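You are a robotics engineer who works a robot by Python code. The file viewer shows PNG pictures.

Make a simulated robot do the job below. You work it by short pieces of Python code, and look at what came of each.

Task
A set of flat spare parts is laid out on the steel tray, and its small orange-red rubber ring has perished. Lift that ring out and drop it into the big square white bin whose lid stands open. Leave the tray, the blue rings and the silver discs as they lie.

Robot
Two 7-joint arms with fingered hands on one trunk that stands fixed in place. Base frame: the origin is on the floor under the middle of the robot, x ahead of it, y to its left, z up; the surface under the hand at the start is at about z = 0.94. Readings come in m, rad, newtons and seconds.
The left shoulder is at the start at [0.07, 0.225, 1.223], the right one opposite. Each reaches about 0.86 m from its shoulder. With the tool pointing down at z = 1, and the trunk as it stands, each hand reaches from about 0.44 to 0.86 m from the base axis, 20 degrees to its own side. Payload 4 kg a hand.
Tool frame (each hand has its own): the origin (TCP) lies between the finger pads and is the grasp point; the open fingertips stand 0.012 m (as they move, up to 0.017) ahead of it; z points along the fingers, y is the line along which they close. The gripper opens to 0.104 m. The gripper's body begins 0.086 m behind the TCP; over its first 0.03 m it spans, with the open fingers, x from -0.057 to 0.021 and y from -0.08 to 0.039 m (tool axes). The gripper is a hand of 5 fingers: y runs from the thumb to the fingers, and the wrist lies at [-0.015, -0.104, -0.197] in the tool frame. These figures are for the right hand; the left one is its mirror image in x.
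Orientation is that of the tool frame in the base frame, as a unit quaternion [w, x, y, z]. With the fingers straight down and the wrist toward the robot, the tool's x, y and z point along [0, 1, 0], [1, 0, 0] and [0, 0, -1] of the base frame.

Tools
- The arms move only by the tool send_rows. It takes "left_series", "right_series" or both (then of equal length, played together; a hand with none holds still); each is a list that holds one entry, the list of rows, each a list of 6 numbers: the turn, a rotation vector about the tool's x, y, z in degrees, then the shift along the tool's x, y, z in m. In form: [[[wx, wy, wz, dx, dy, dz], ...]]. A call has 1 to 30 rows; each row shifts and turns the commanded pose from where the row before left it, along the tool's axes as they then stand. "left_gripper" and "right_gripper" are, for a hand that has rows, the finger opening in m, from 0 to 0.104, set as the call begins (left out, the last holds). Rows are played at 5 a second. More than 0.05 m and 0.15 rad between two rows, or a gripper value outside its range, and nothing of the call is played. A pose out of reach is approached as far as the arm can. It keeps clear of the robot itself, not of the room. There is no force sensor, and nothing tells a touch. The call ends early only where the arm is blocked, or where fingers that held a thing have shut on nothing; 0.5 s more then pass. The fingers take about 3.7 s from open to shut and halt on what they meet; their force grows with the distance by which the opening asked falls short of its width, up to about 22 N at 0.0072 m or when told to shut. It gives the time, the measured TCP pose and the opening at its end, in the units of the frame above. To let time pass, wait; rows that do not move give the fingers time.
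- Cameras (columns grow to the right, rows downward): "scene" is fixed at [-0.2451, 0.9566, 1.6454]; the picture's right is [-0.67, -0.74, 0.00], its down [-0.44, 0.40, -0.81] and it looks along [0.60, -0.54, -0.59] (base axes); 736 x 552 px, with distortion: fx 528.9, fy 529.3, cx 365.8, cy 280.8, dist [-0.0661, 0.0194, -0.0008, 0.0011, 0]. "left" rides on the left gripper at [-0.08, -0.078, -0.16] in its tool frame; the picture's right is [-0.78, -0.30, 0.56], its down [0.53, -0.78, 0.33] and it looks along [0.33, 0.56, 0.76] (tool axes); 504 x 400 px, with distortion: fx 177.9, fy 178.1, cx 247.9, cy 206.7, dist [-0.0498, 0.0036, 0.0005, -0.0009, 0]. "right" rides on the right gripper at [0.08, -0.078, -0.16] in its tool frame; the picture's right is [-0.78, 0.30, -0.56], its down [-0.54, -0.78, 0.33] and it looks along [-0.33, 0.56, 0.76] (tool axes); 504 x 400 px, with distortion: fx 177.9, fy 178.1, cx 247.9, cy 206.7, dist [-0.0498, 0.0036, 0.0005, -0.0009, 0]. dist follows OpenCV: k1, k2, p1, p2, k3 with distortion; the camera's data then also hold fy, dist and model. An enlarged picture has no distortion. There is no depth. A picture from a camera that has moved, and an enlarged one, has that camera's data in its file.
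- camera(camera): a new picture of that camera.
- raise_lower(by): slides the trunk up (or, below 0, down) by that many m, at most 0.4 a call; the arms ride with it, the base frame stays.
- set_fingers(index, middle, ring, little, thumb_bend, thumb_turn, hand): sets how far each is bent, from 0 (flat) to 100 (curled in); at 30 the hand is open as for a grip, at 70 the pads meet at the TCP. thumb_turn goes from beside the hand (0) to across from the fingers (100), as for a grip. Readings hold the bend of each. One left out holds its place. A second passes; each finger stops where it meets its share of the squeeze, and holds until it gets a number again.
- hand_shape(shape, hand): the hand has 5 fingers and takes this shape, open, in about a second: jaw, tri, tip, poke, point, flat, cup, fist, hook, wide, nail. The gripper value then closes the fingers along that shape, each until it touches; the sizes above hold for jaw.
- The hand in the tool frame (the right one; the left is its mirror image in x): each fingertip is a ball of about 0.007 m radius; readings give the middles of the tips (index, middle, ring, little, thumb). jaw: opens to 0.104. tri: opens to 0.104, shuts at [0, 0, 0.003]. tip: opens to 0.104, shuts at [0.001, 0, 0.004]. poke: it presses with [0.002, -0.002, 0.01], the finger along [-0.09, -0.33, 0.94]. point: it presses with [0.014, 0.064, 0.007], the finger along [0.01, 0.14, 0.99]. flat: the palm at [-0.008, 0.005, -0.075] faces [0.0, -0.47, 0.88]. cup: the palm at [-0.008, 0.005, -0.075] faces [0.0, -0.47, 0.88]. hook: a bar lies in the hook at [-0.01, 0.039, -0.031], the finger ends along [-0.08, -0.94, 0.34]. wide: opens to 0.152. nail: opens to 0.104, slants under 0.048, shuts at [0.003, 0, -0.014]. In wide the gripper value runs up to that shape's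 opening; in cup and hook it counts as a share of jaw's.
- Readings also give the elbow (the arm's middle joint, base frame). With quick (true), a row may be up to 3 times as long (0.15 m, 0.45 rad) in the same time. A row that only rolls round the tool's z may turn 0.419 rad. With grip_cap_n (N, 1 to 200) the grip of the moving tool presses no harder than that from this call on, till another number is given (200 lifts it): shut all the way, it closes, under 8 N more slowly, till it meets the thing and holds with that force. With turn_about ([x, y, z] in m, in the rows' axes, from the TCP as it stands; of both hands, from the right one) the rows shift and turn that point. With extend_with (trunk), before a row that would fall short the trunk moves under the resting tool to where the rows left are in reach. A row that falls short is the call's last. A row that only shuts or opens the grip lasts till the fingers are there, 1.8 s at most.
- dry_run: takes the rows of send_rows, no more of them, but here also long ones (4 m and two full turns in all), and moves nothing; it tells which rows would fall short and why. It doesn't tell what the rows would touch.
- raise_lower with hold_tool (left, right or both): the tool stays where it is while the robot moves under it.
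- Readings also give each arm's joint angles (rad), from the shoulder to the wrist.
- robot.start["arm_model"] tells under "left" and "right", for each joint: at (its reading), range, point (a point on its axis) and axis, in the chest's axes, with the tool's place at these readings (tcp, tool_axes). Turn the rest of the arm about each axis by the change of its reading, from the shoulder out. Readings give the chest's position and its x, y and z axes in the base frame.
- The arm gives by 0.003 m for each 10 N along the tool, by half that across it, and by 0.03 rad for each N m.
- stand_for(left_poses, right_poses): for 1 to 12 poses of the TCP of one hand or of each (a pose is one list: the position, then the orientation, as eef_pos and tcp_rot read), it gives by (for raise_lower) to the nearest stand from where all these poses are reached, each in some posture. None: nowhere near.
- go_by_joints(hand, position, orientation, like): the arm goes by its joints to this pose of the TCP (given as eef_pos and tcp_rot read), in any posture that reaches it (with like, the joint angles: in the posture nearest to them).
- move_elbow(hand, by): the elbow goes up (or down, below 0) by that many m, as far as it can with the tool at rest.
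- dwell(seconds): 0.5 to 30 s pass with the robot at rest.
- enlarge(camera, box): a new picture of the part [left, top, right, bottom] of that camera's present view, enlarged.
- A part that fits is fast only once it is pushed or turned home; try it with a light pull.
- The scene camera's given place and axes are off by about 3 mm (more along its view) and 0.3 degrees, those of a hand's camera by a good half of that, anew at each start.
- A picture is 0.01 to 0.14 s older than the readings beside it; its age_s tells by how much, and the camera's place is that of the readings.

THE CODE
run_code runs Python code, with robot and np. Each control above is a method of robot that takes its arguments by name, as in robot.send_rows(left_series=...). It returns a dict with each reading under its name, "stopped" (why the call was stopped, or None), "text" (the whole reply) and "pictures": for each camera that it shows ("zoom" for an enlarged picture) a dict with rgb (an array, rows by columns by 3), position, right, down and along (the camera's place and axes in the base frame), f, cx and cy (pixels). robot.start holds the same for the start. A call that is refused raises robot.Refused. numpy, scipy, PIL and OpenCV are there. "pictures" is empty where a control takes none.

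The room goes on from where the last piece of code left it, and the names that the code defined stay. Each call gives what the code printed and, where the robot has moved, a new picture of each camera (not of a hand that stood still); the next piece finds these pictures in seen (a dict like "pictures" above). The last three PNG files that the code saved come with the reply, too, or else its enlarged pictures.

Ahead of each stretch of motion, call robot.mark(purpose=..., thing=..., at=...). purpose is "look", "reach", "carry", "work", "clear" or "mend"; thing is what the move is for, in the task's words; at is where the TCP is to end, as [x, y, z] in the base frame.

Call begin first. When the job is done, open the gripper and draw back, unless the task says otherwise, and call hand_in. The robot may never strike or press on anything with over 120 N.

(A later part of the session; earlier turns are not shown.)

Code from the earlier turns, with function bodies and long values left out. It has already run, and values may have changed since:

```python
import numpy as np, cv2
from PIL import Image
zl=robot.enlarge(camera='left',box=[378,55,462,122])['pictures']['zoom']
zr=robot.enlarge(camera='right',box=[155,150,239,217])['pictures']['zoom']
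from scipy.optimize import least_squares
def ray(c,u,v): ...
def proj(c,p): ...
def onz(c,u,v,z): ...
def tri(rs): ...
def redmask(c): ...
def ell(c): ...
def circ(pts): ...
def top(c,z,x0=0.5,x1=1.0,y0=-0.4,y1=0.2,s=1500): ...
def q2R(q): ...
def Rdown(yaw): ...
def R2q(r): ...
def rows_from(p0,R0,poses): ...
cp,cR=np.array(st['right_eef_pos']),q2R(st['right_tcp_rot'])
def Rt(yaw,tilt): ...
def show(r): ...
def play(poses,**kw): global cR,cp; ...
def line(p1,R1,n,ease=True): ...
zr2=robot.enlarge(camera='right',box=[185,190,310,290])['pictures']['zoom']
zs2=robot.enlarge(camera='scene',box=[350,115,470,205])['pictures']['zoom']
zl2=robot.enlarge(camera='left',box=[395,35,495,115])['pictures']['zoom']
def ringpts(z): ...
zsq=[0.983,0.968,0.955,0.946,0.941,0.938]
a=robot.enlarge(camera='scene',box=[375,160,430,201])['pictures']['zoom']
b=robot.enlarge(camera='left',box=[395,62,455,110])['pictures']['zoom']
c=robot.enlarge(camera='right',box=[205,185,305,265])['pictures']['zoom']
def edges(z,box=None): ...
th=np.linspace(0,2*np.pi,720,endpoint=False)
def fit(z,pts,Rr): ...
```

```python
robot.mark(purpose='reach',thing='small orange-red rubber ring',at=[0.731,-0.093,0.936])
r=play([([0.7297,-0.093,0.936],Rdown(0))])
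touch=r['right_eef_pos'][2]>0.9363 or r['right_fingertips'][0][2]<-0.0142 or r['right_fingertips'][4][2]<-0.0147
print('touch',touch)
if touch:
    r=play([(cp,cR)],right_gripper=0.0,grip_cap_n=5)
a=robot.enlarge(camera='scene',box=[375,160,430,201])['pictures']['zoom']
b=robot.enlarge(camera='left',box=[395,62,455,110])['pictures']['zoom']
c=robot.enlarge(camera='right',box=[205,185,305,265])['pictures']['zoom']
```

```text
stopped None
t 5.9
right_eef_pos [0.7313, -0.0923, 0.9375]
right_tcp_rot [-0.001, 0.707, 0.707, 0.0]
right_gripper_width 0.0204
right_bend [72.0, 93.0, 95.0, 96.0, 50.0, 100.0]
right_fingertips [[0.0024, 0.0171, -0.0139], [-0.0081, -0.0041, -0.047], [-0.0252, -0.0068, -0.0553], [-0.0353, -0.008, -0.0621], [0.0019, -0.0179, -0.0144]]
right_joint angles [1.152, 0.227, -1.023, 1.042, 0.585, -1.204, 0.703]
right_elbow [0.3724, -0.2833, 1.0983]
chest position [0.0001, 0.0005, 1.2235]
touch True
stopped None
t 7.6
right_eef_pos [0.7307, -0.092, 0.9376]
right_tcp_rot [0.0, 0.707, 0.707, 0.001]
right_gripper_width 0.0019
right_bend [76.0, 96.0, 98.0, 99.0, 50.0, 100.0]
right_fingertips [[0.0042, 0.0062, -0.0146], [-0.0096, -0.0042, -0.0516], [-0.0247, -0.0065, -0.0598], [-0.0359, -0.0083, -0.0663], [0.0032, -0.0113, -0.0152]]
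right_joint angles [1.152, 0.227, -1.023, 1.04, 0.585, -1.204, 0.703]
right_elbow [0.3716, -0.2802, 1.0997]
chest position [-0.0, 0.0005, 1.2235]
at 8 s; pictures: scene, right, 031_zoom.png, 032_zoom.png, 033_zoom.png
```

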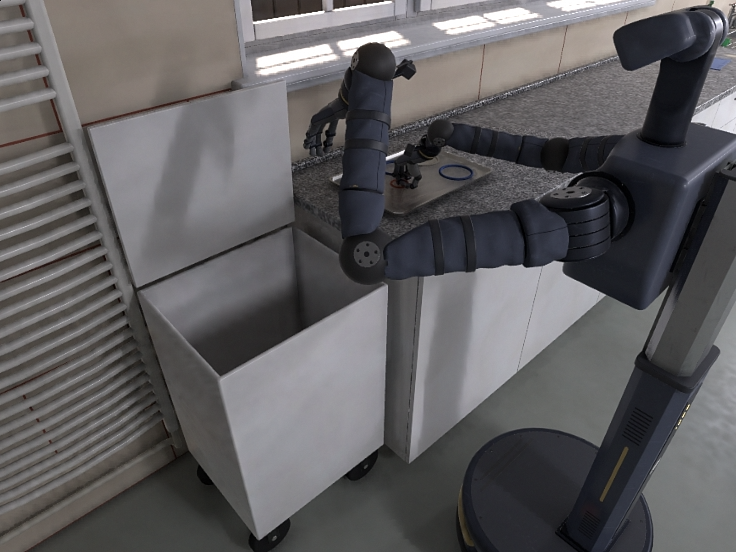

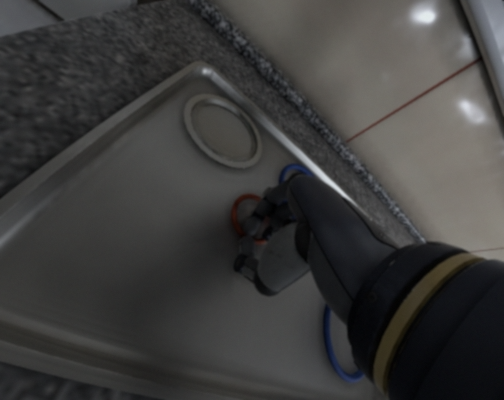

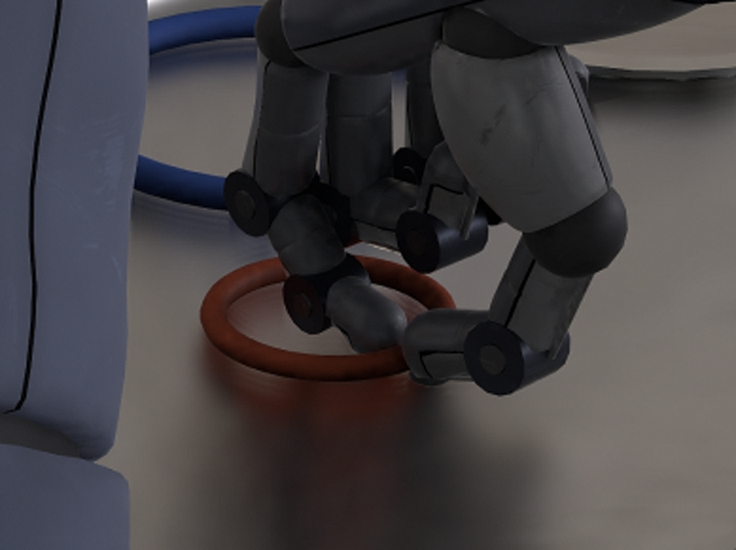

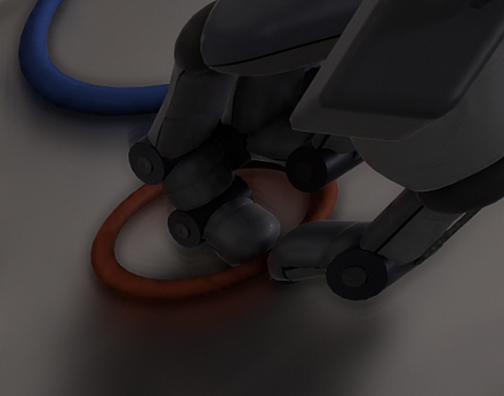

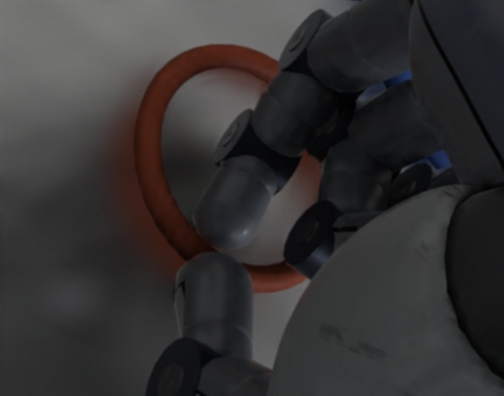

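```python
robot.mark(purpose='carry',thing='small orange-red rubber ring',at=[0.73,-0.093,0.992])
r=play([([0.7297,-0.093,0.936+0.008*k],Rdown(0)) for k in range(1,8)])
a=robot.enlarge(camera='scene',box=[370,145,440,198])['pictures']['zoom']
b=robot.enlarge(camera='left',box=[398,55,468,110])['pictures']['zoom']
c=robot.enlarge(camera='right',box=[205,185,305,265])['pictures']['zoom']
```

```text
stopped None
t 9.4
right_eef_pos [0.7299, -0.0937, 0.9911]
right_tcp_rot [-0.001, 0.707, 0.707, 0.0]
right_gripper_width 0.0007
right_bend [76.0, 99.0, 100.0, 100.0, 50.0, 100.0]
right_fingertips [[0.0044, 0.0067, -0.0127], [-0.0085, -0.0032, -0.0566], [-0.0252, -0.0062, -0.0645], [-0.0367, -0.006, -0.0689], [0.0015, -0.0107, -0.0153]]
right_joint angles [1.22, 0.234, -0.986, 1.086, 0.62, -1.307, 0.681]
right_elbow [0.3815, -0.2831, 1.1248]
chest position [0.0003, 0.0007, 1.2235]
at 9 s; pictures: scene, right, 036_zoom.png, 037_zoom.png, 038_zoom.png
```

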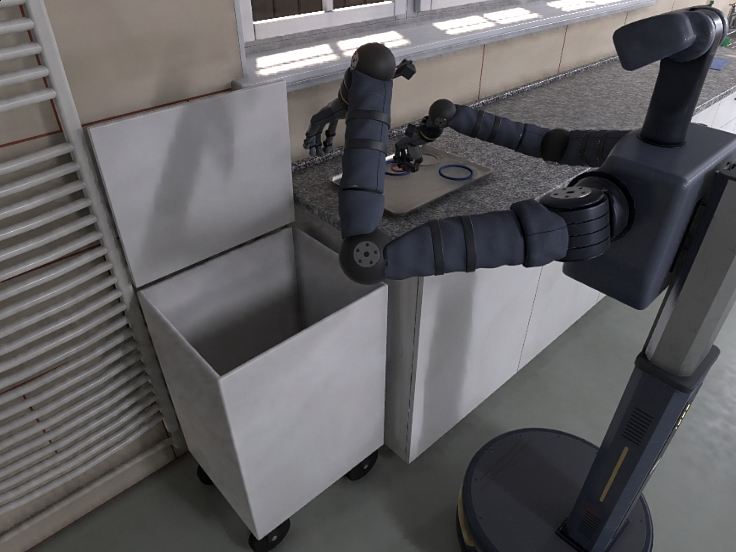

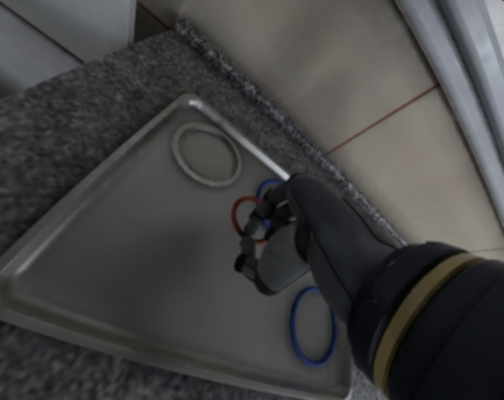

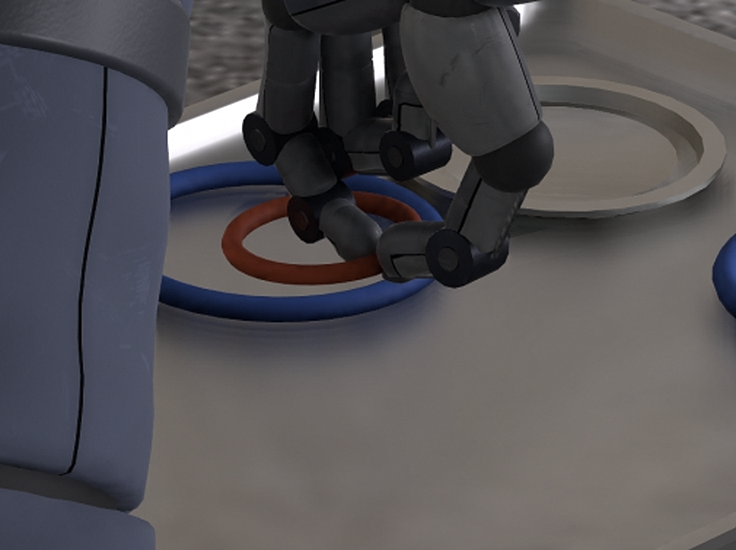

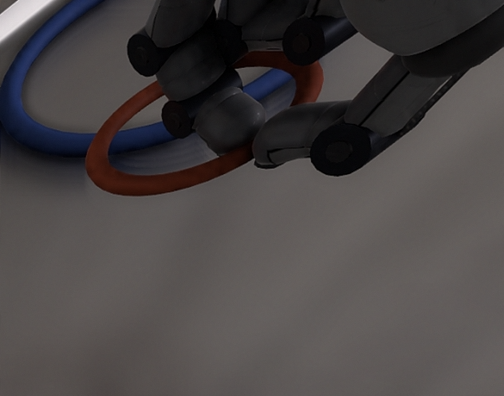

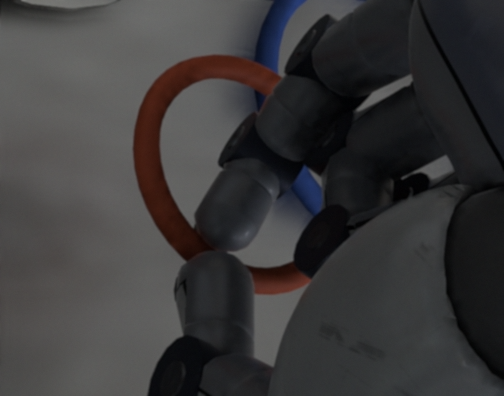

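```python
def bez(Pts,n):
    Pts=np.array(Pts,float);t=np.linspace(0,1,400)[:,None]
    C=(1-t)**3*Pts[0]+3*(1-t)**2*t*Pts[1]+3*(1-t)*t**2*Pts[2]+t**3*Pts[3]
    Ls=np.r_[0,np.cumsum(np.linalg.norm(np.diff(C,axis=0),axis=1))];Ls/=Ls[-1]
    s=np.arange(1,n+1)/n;s=0.25*s+0.75*(3*s**2-2*s**3)
    return np.stack([np.interp(s,Ls,C[:,k]) for k in range(3)],1),s
end=[0.625,0.275,0.905]
pts,s=bez([cp,[0.68,0.08,1.04],[0.625,0.265,1.04],end],20)
poses=[(p,Rt(40*min(1,k/0.9),17*min(1,k/0.85))) for p,k in zip(pts,s)]
print(pts.round(3))
d=robot.dry_run(right_series=[rows_from(cp,cR,poses)])['text'];print(d)
if d.startswith('every row is in reach'):
    robot.mark(purpose='carry',thing='small orange-red rubber ring',at=end)
    r=play(poses)
    a=robot.enlarge(camera='scene',box=[250,150,410,300])['pictures']['zoom']
    b=robot.camera(camera='left')['pictures']['left']
    Image.fromarray(b['rgb']).resize((1008,800)).save('l.png');Image.fromarray(a['rgb']).save('s.png')
```

```text
[[ 0.728 -0.086  0.994]
 [ 0.724 -0.074  0.997]
 [ 0.72  -0.059  1.001]
 [ 0.714 -0.04   1.005]
 [ 0.708 -0.018  1.009]
 [ 0.701  0.006  1.014]
 [ 0.694  0.032  1.017]
 [ 0.686  0.06   1.02 ]
 [ 0.677  0.088  1.021]
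 [ 0.669  0.117  1.021]
 [ 0.66   0.147  1.018]
 [ 0.652  0.175  1.013]
 [ 0.645  0.201  1.004]
 [ 0.638  0.225  0.992]
 [ 0.633  0.244  0.976]
 [ 0.629  0.258  0.959]
 [ 0.627  0.267  0.941]
 [ 0.625  0.272  0.925]
 [ 0.625  0.274  0.913]
 [ 0.625  0.275  0.905]]
every row is in reach
right fingertips at the last pose, as now bent (base frame): [[0.624, 0.28, 0.918], [0.616, 0.256, 0.956], [0.622, 0.24, 0.963], [0.629, 0.23, 0.968], [0.612, 0.267, 0.915]]
stopped None
t 13.8
right_eef_pos [0.6255, 0.2752, 0.902]
right_tcp_rot [0.062, 0.418, 0.896, 0.136]
right_gripper_width 0.0006
right_bend [76.0, 99.0, 100.0, 100.0, 50.0, 100.0]
right_fingertips [[0.0044, 0.0067, -0.0127], [-0.0085, -0.0032, -0.0566], [-0.0246, -0.0053, -0.0644], [-0.0367, -0.006, -0.0689], [0.0015, -0.0107, -0.0153]]
right_joint angles [1.206, -0.323, -1.538, 0.749, 0.634, -0.595, 0.747]
right_elbow [0.3563, -0.0987, 1.1128]
chest position [0.0004, 0.0006, 1.222]
at 14 s; pictures: scene, right, l.png, s.png
```

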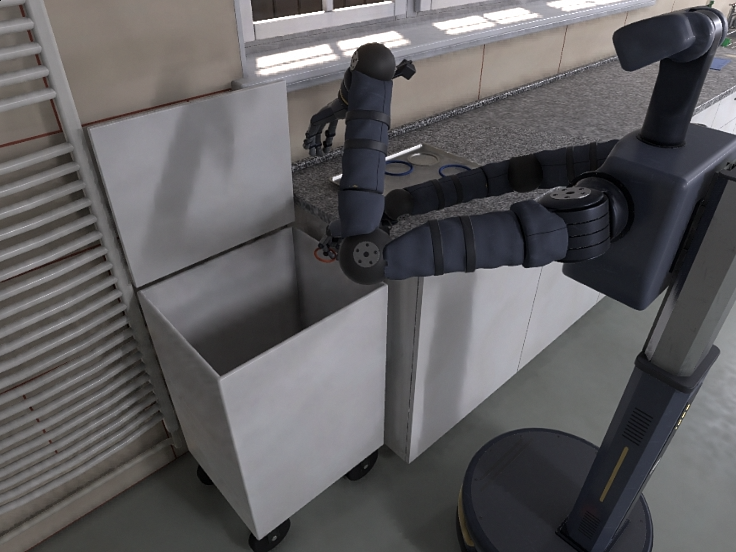

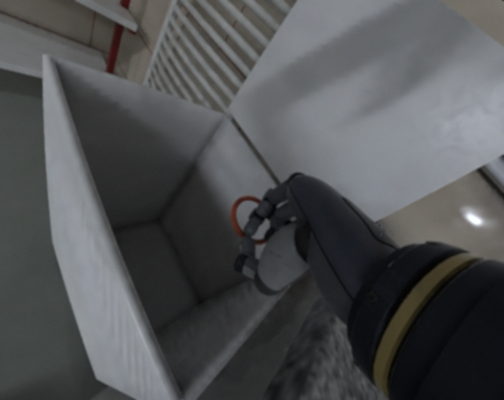

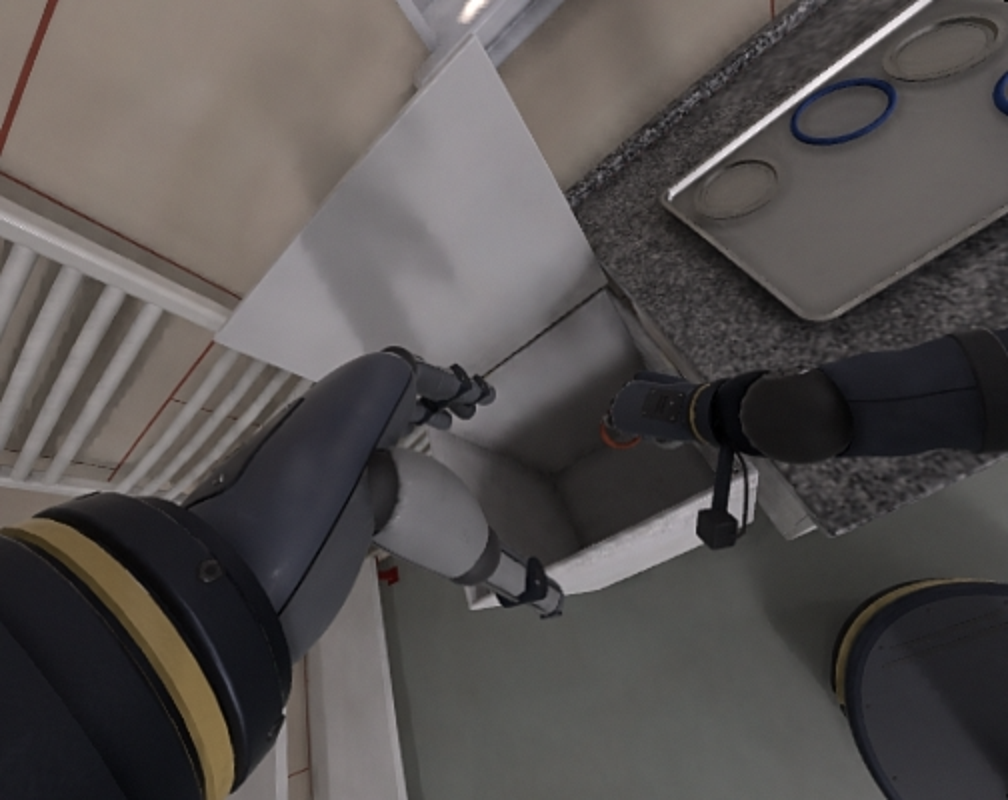

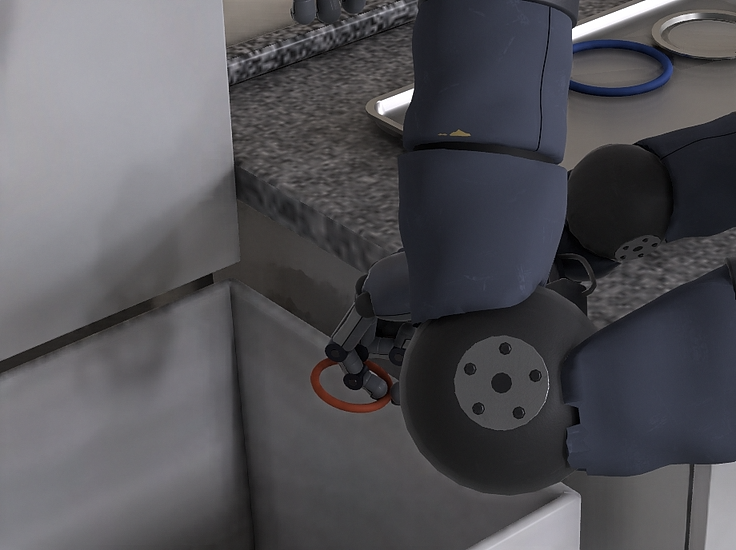

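```python
robot.mark(purpose='clear',thing='small orange-red rubber ring',at=end)
r=play([(cp,cR)],right_gripper=0.06)
c=robot.enlarge(camera='right',box=[90,190,270,350])['pictures']['zoom']
b=robot.enlarge(camera='left',box=[255,190,375,290])['pictures']['zoom']
```

```text
stopped None
t 15.5
right_eef_pos [0.6256, 0.275, 0.9021]
right_tcp_rot [0.062, 0.418, 0.896, 0.136]
right_gripper_width 0.06
right_bend [51.0, 93.0, 95.0, 97.0, 38.0, 100.0]
right_fingertips [[-0.0002, 0.0376, -0.0044], [-0.0087, -0.0045, -0.0477], [-0.0247, -0.0071, -0.0544], [-0.0366, -0.0082, -0.0627], [-0.0002, -0.0381, -0.0065]]
right_joint angles [1.206, -0.323, -1.538, 0.749, 0.634, -0.595, 0.747]
right_elbow [0.3563, -0.0987, 1.1128]
chest position [0.0003, 0.0007, 1.2219]
at 16 s; pictures: scene, right, 046_zoom.png, 047_zoom.png
```

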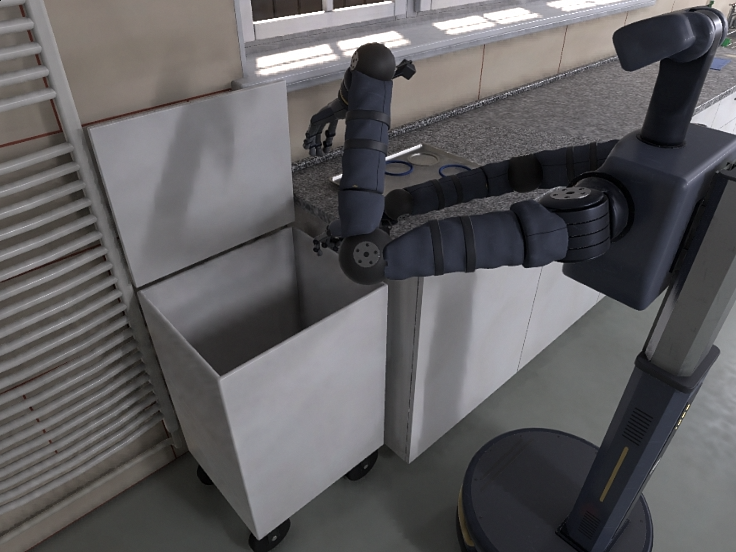

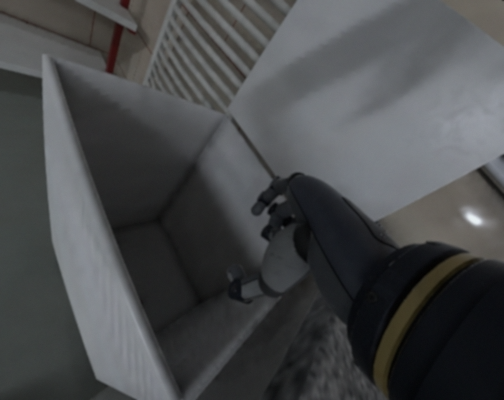

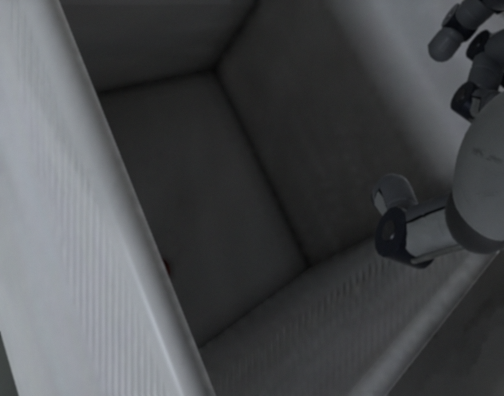

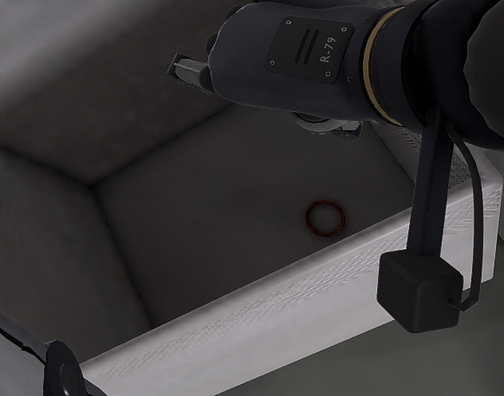

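```python
end2=[0.60,0.07,1.08]
pts,s=bez([cp,[0.625,0.27,1.02],[0.61,0.17,1.06],end2],12)
poses=[(p,Rt(40-22*k**1.5,17-10*k**1.5)) for p,k in zip(pts,s)]
d=robot.dry_run(right_series=[rows_from(cp,cR,poses)])['text'];print(d)
if d.startswith('every row is in reach'):
    robot.mark(purpose='clear',thing='big square white bin',at=end2)
    r=play(poses,right_gripper=0.104)
    e1=robot.enlarge(camera='left',box=[320,0,504,170])['pictures']['zoom']
    e2=robot.enlarge(camera='left',box=[255,190,375,290])['pictures']['zoom']
    e3=robot.enlarge(camera='scene',box=[320,120,510,230])['pictures']['zoom']
```

```text
every row is in reach
right fingertips at the last pose, as now bent (base frame): [[0.634, 0.082, 1.088], [0.593, 0.059, 1.125], [0.594, 0.043, 1.133], [0.596, 0.032, 1.14], [0.563, 0.059, 1.08]]
stopped None
t 18.4
right_eef_pos [0.5975, 0.0679, 1.0782]
right_tcp_rot [0.036, 0.587, 0.807, 0.051]
right_gripper_width 0.1
right_bend [30.0, 93.0, 95.0, 96.0, 17.0, 97.0]
right_fingertips [[-0.0002, 0.0573, 0.0016], [-0.0087, -0.0045, -0.0477], [-0.0247, -0.0071, -0.0544], [-0.0367, -0.009, -0.0624], [-0.0006, -0.0598, 0.0007]]
right_joint angles [1.532, 0.227, -1.412, 1.588, 0.869, -1.328, 1.073]
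right_elbow [0.3934, -0.2802, 1.2128]
chest position [0.0, 0.0004, 1.2235]
at 18 s; pictures: scene, right, 051_zoom.png, 052_zoom.png, 053_zoom.png
```

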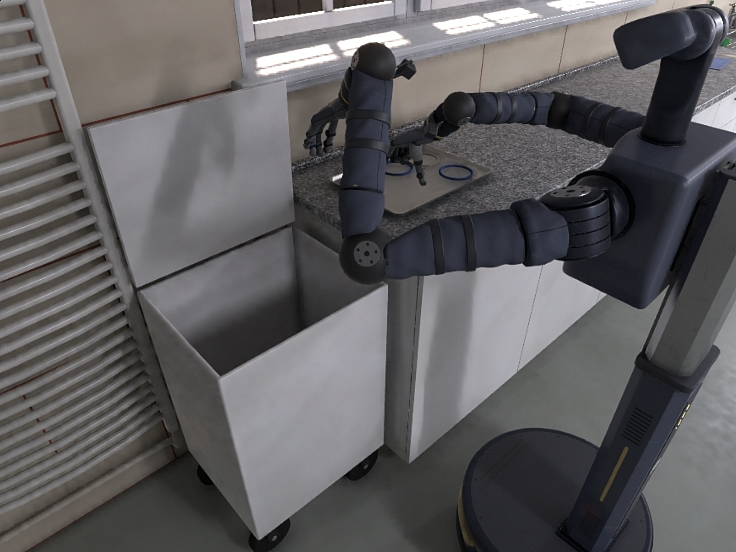

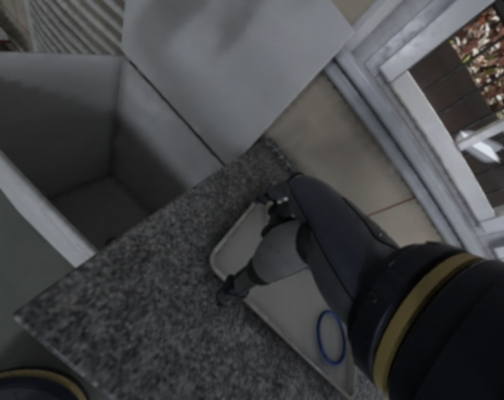

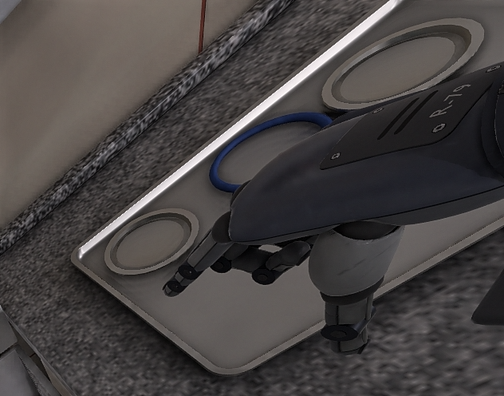

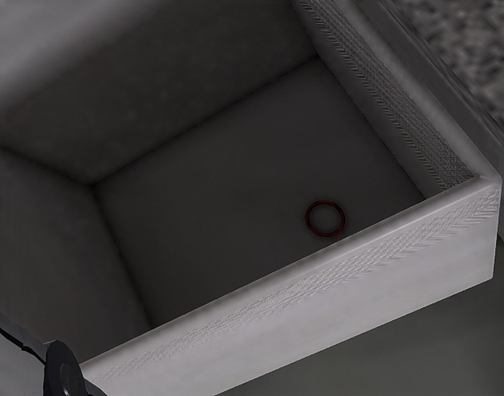

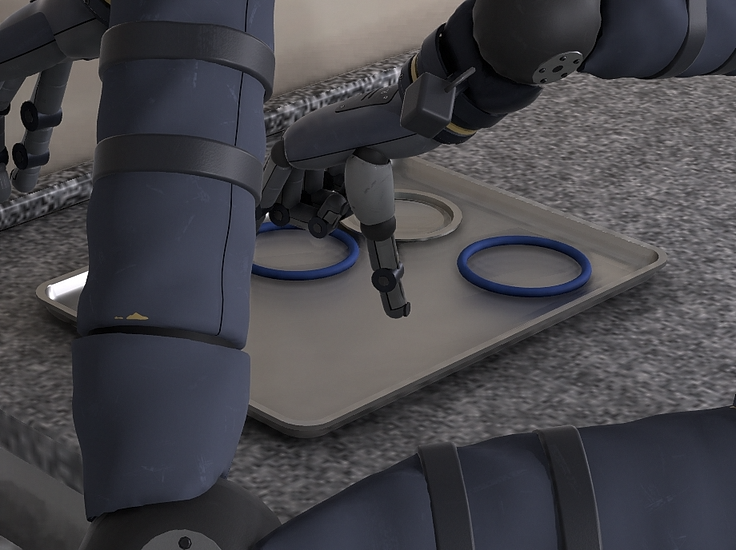

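Request:
hand_in()

```text
Handed in.
```

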